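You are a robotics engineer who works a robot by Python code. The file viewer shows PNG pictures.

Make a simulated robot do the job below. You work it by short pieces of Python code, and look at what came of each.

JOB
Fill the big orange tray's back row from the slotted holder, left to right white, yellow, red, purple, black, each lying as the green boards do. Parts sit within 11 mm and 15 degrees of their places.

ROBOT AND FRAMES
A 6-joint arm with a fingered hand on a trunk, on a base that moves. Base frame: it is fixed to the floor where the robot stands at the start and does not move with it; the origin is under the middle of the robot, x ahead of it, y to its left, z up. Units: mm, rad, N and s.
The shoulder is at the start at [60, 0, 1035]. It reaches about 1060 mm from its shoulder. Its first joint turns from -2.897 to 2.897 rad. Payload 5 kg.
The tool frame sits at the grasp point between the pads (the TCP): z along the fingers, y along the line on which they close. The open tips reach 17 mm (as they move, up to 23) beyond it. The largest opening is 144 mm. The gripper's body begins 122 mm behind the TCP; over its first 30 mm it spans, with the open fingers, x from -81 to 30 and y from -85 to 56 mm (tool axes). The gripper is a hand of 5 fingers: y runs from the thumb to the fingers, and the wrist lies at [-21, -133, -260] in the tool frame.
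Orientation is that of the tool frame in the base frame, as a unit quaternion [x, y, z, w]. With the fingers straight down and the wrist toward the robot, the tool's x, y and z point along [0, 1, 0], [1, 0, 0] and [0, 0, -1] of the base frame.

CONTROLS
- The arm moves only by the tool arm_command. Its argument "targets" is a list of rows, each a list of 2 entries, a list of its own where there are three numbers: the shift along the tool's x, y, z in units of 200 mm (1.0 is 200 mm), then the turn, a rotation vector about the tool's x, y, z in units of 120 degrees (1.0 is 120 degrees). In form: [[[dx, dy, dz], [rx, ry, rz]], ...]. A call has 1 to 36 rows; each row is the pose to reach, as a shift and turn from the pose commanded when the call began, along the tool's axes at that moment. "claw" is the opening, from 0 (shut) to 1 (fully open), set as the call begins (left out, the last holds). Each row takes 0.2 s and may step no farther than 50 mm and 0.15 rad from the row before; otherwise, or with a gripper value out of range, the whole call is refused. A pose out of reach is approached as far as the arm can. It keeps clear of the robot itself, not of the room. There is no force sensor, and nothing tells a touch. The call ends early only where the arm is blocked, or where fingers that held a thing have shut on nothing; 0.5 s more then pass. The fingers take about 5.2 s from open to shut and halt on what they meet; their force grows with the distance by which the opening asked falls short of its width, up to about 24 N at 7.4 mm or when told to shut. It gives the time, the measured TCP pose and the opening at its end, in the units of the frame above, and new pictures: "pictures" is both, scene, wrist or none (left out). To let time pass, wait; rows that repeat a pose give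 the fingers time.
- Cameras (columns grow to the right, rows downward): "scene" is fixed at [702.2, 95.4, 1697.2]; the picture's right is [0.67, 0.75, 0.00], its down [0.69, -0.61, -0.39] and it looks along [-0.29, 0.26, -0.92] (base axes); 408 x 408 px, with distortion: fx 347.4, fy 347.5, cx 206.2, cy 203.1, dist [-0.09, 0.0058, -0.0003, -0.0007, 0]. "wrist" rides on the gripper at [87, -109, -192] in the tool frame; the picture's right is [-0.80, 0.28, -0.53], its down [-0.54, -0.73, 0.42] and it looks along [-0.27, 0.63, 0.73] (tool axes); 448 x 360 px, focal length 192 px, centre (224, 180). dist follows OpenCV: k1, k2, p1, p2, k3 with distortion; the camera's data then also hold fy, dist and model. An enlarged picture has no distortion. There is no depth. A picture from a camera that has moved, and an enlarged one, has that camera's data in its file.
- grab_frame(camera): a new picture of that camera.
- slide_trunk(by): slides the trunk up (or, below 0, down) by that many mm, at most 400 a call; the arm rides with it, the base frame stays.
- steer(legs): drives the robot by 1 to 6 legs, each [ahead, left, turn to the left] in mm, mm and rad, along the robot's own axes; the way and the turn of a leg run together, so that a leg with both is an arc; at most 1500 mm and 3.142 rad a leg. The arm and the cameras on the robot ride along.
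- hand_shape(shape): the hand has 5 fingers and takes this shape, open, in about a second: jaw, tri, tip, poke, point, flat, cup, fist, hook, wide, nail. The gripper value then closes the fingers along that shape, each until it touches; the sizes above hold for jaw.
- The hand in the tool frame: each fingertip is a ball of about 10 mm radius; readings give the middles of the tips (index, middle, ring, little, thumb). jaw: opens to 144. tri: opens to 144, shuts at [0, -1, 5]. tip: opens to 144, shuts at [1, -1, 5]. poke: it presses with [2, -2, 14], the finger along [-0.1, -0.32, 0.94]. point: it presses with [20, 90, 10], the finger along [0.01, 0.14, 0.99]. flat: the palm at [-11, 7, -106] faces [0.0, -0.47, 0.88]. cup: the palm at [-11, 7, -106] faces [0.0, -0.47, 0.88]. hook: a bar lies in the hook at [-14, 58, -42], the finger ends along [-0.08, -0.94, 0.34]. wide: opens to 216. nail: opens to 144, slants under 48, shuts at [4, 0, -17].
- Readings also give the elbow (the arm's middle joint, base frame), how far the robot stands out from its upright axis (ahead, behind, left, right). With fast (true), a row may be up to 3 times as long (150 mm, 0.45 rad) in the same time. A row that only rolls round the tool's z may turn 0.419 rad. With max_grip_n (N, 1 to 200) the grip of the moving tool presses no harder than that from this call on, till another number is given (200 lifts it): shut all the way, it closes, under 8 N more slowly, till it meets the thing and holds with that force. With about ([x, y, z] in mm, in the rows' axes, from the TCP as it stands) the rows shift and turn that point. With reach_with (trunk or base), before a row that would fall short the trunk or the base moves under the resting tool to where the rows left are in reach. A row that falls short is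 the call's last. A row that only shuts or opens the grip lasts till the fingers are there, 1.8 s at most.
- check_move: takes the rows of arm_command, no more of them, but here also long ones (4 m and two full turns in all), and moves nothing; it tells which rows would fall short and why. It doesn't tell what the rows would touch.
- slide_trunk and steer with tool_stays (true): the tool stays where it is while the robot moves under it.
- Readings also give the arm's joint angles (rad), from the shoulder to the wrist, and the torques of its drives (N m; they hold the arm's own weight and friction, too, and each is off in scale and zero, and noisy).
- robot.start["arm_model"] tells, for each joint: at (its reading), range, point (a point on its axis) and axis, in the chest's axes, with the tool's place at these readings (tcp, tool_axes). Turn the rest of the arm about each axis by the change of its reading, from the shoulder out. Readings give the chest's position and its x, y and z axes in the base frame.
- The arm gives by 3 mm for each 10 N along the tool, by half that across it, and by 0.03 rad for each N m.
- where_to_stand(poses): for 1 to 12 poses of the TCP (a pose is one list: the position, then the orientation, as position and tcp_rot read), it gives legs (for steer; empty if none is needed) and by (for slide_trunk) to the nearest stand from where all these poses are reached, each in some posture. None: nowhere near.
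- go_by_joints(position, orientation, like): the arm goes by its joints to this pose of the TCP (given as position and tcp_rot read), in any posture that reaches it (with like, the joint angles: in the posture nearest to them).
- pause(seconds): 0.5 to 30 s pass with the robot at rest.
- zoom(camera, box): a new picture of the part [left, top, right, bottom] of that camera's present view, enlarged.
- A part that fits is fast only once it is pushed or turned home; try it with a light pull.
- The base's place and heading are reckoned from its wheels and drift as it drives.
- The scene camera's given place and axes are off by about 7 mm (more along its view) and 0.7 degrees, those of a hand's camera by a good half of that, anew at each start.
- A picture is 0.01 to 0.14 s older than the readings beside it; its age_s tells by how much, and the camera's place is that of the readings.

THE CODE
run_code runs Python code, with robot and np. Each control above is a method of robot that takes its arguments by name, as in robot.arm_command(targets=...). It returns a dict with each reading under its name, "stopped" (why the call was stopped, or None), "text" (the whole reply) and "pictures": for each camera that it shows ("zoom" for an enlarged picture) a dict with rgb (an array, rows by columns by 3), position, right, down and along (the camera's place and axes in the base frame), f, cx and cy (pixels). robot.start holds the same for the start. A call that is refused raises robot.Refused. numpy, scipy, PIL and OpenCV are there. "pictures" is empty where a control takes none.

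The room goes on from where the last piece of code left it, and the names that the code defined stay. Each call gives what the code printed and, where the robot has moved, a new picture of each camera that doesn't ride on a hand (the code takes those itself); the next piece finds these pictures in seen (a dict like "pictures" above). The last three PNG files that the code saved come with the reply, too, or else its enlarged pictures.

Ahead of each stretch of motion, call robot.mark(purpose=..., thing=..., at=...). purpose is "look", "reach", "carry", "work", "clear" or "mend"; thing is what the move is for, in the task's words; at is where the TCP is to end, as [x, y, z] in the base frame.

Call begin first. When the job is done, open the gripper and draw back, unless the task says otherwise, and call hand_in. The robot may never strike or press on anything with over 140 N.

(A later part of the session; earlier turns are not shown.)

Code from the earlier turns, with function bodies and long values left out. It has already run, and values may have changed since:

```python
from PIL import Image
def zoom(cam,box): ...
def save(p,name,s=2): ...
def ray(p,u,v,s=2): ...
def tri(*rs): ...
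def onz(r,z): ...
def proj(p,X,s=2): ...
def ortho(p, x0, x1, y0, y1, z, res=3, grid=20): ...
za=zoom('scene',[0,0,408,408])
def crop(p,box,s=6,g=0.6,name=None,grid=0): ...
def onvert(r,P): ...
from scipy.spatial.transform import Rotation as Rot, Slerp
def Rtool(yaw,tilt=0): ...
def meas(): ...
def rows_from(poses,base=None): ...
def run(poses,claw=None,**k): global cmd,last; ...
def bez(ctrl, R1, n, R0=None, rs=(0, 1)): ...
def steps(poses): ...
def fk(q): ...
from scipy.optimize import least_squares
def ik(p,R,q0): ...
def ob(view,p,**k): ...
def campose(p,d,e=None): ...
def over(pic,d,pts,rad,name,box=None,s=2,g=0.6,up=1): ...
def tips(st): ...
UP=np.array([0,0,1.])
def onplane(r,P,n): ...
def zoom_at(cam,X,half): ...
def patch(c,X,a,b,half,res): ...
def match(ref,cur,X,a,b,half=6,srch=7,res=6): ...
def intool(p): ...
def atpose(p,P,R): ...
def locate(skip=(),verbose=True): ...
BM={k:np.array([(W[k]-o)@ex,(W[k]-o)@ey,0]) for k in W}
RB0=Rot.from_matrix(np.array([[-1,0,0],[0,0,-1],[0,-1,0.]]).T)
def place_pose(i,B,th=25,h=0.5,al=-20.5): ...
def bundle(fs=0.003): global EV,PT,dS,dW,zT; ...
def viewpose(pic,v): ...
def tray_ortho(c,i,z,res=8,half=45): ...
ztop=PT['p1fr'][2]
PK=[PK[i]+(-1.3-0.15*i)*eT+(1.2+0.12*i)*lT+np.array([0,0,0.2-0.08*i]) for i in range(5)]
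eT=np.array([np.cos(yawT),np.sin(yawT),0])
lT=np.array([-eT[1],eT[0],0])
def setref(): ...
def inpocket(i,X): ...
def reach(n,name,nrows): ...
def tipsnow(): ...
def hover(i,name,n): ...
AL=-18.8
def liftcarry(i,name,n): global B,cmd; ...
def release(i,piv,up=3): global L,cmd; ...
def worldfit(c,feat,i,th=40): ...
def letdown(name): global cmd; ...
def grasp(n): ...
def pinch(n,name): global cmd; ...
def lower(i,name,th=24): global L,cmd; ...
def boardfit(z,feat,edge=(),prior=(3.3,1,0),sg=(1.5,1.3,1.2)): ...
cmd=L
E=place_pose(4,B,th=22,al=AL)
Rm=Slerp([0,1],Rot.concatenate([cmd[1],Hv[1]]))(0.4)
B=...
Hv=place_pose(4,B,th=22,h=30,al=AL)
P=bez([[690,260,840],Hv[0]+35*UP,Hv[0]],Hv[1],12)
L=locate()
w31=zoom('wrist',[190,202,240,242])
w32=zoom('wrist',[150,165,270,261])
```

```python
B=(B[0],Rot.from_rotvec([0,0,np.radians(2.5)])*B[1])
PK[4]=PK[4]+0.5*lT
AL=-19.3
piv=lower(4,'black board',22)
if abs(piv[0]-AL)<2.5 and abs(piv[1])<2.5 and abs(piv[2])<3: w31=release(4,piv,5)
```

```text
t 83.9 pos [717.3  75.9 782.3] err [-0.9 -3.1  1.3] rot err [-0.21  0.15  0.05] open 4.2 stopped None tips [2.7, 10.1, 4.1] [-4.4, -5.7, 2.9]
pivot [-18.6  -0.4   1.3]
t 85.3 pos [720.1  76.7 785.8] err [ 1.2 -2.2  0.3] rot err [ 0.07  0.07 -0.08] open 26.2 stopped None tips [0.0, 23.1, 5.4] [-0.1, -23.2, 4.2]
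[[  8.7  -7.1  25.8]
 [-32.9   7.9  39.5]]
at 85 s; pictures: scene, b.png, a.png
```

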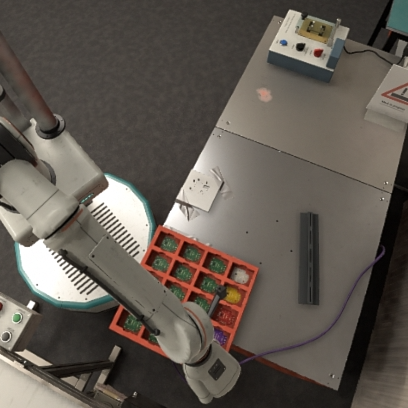

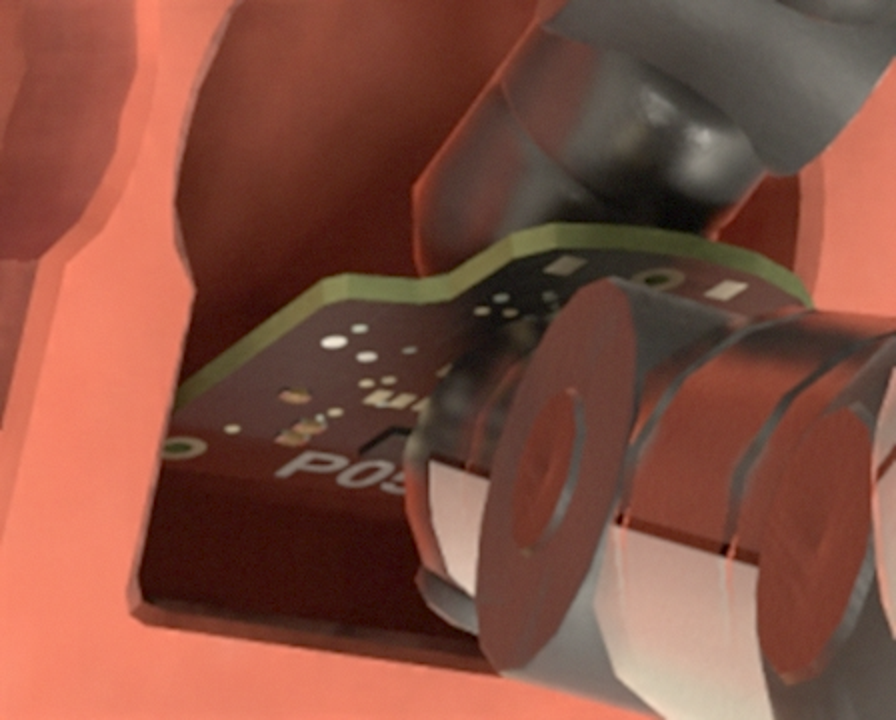

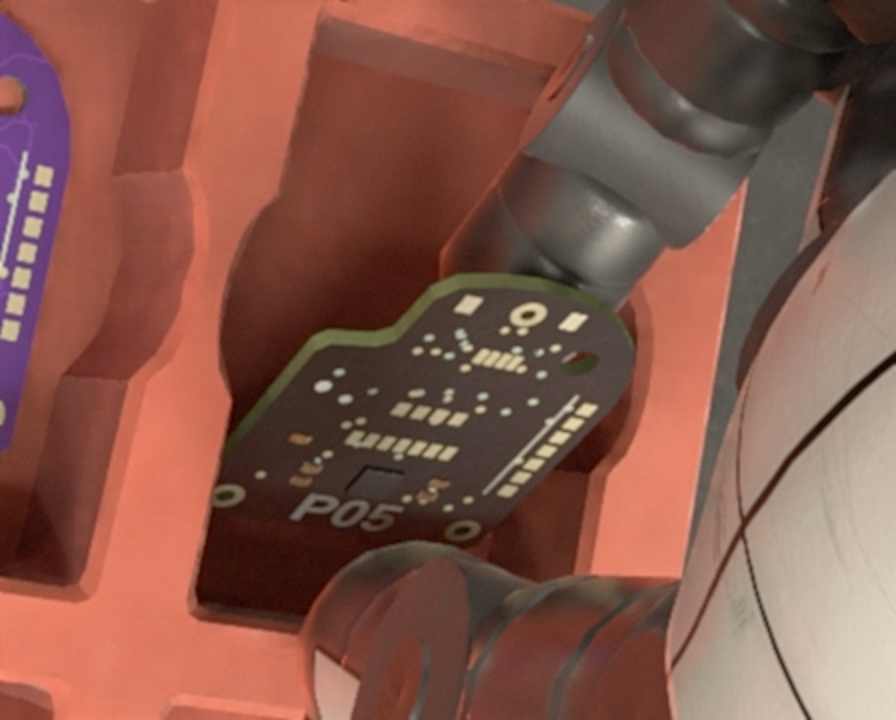

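```python
piv=worldfit(atpose(w31,*L),dict(h1=(227,496),h2=(462,531),h3=(528,314),padL=(468,305),padR=(574,322),H=(580,362),dot1=(323,386),dot2=(345,399)),4)
```

```text
pivot [-19.1  -1.4   0.6] bl,br,top [[-22.0, 17.3, 2.3], [-20.5, -20.4, 2.0], [6.2, -2.6, 40.7]] tilt 35.4 res 1.4
at 85 s; pictures: none, as the robot has not moved
```

```python
cmd=L;p0=cmd[0].copy()
robot.mark(purpose='clear',thing='black board',at=(p0+24*eT+18*UP).round().tolist())
run([(p0+a*eT+h*UP,cmd[1]) for a,h in [(3,0.5),(7.5,1.5),(12,3.5),(16,5.5),(20,9),(24,18)]])
L=locate(verbose=False)
w31=zoom('wrist',[170,195,250,259]);tray_ortho(atpose(w31,*L),4,750.4).save('a.png')
```

```text
t 87.1 pos [741.2  86.9 804.6] err [ 0.1 -2.1  1.5] rot err [ 0.01  0.03 -0.01] open 26.7 stopped None tips [2.2, 21.7, 6.3] [-0.1, -23.2, 4.2]
at 87 s; pictures: scene, a.png
```

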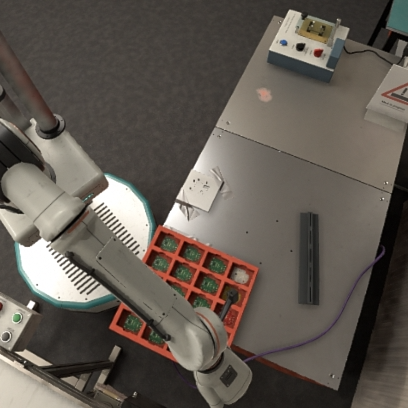

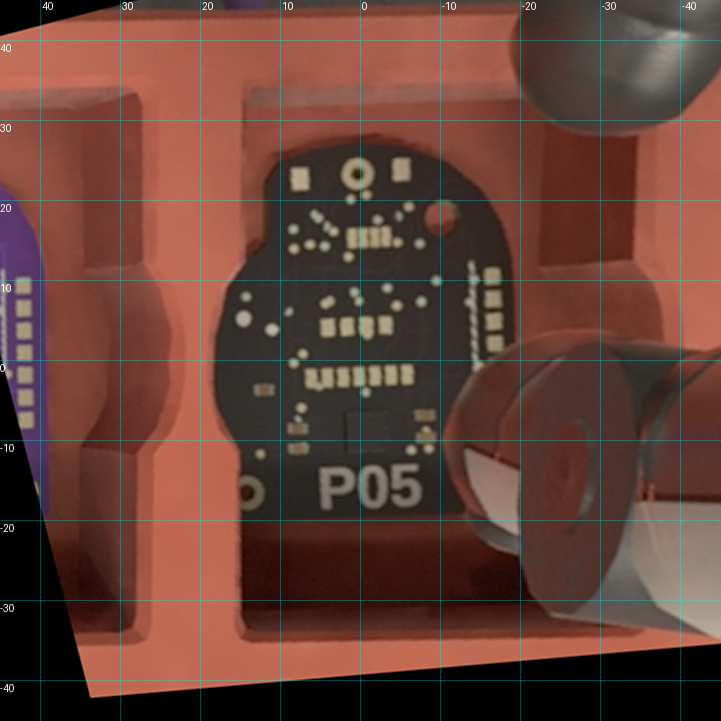

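```python
cmd=L;Gf=np.array([540,345,940.])
robot.mark(purpose='clear',thing='big orange tray',at=Gf.tolist())
P=bez([cmd[0]+110*UP+10*eT,Gf],Rtool(15),16);print(steps(P));print(robot.check_move(targets=rows_from(P))['text'].split('\n')[0])
run(P,claw=1.0)
zf=zoom('scene',[100,215,270,385]);save(zf,'a.png')
ims=[]
for i in range(5):
    z=zoom_at('scene',PK[i],26);ims.append(tray_ortho(campose(z,dS),i,750.5,res=4,half=40))
im=Image.new('RGB',(sum(i.width for i in ims),ims[0].height))
for k,a in enumerate(ims): im.paste(a,(k*a.width,0))
im.save('b.png')
zg=zoom('scene',[0,0,408,408]);save(np.concatenate([za['rgb'],zg['rgb']],1),'c.png')
```

```text
(np.float64(35.41042298628621), 0.03216619391245968)
every row is in reach
t 91.3 pos [539.5 346.4 941.5] err [-0.5  1.4  1.5] rot err [0.48 0.06 0.14] open 131.8 stopped None tips [0.3, 80.5, 3.7] [-0.2, -83.4, 3.0]
at 97 s; pictures: scene, a.png, b.png, c.png
```

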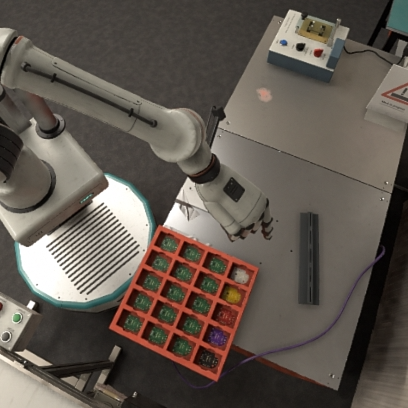

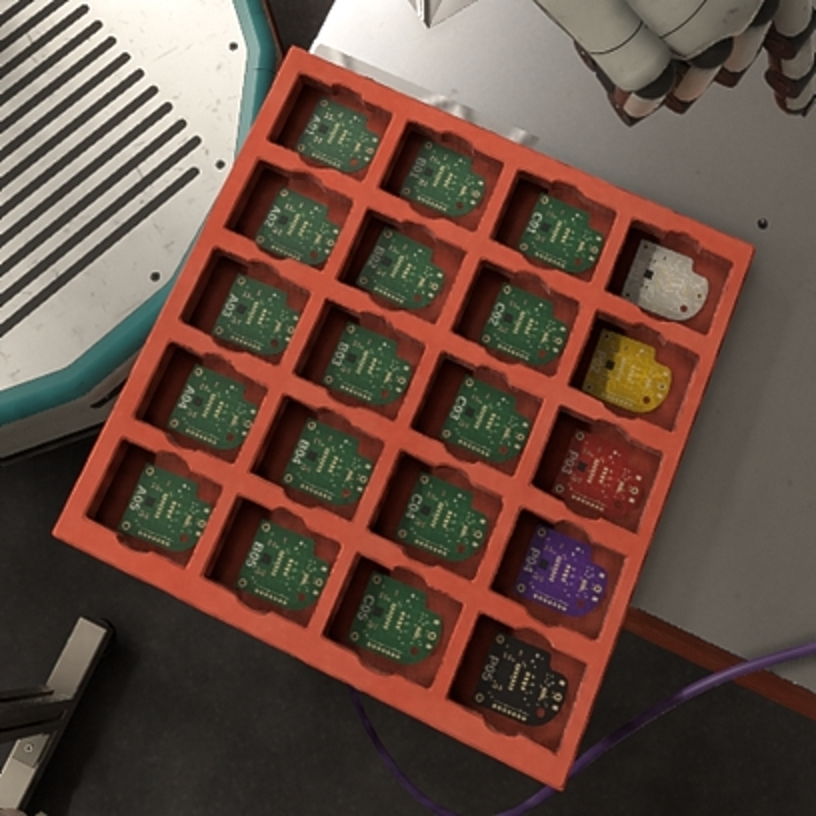

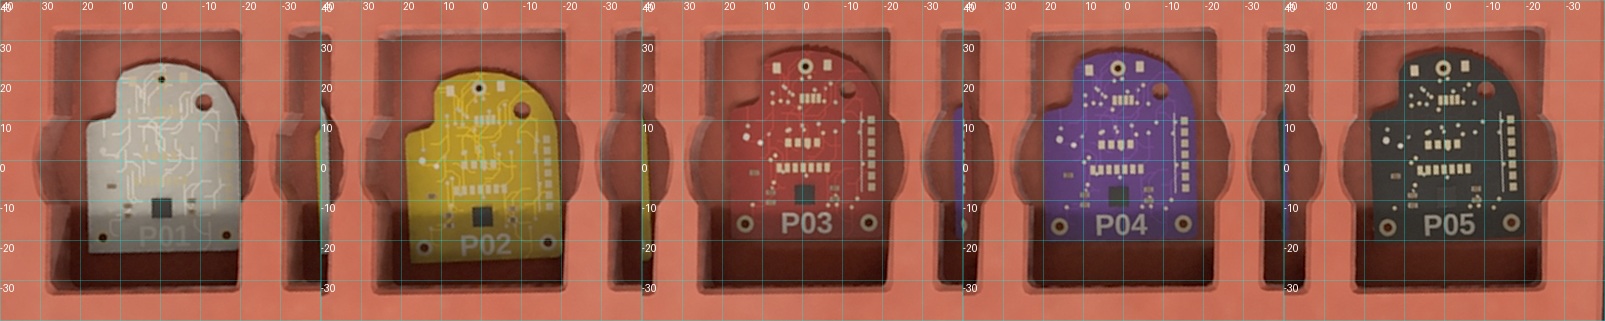

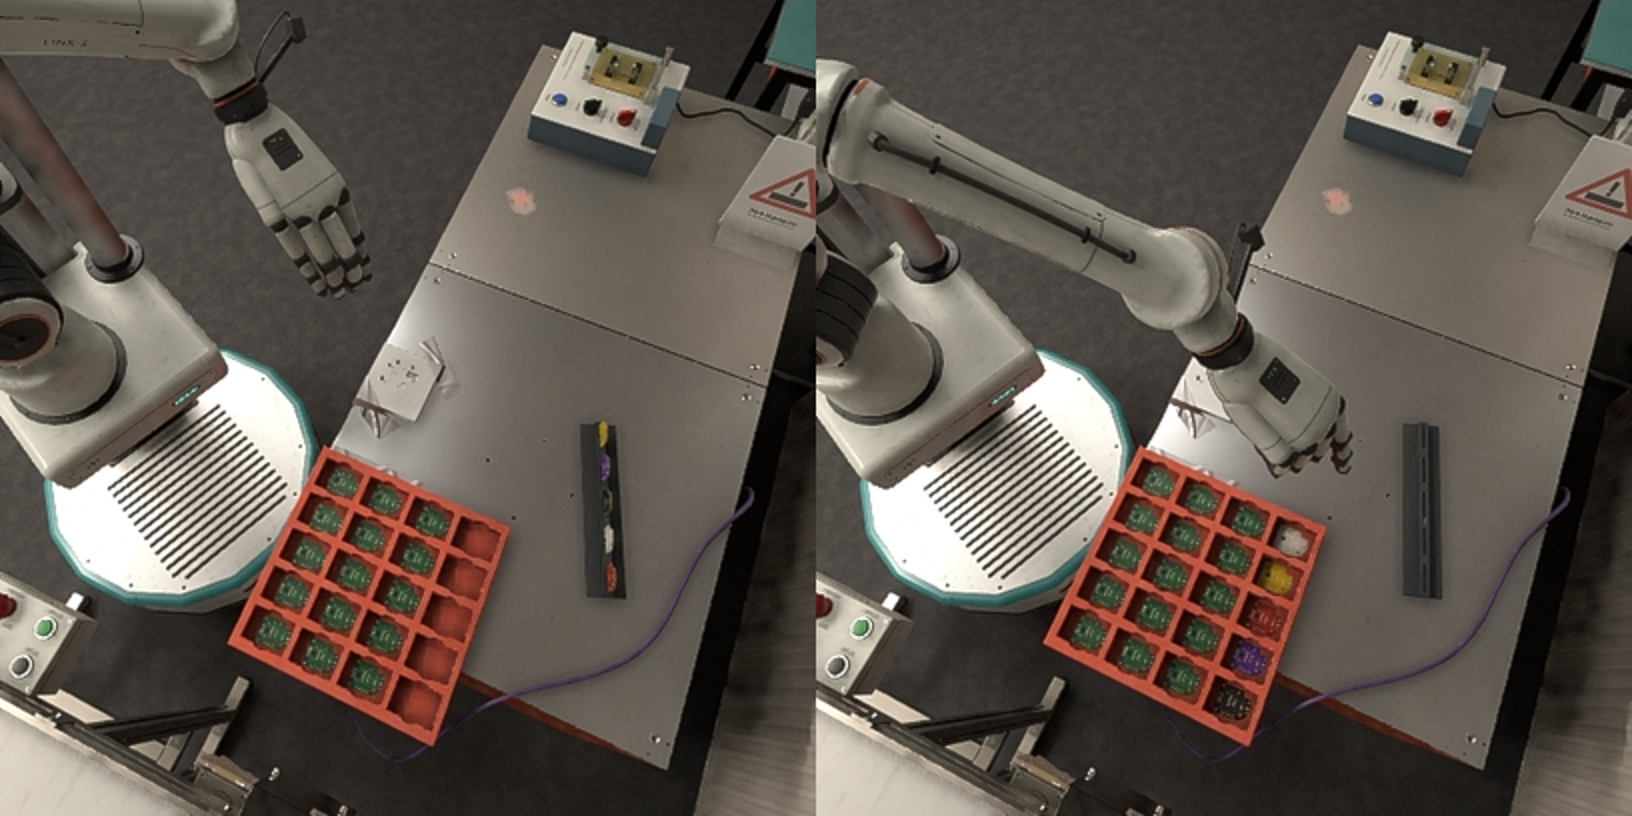

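Request:
hand_in()

```text
Handed in.
```

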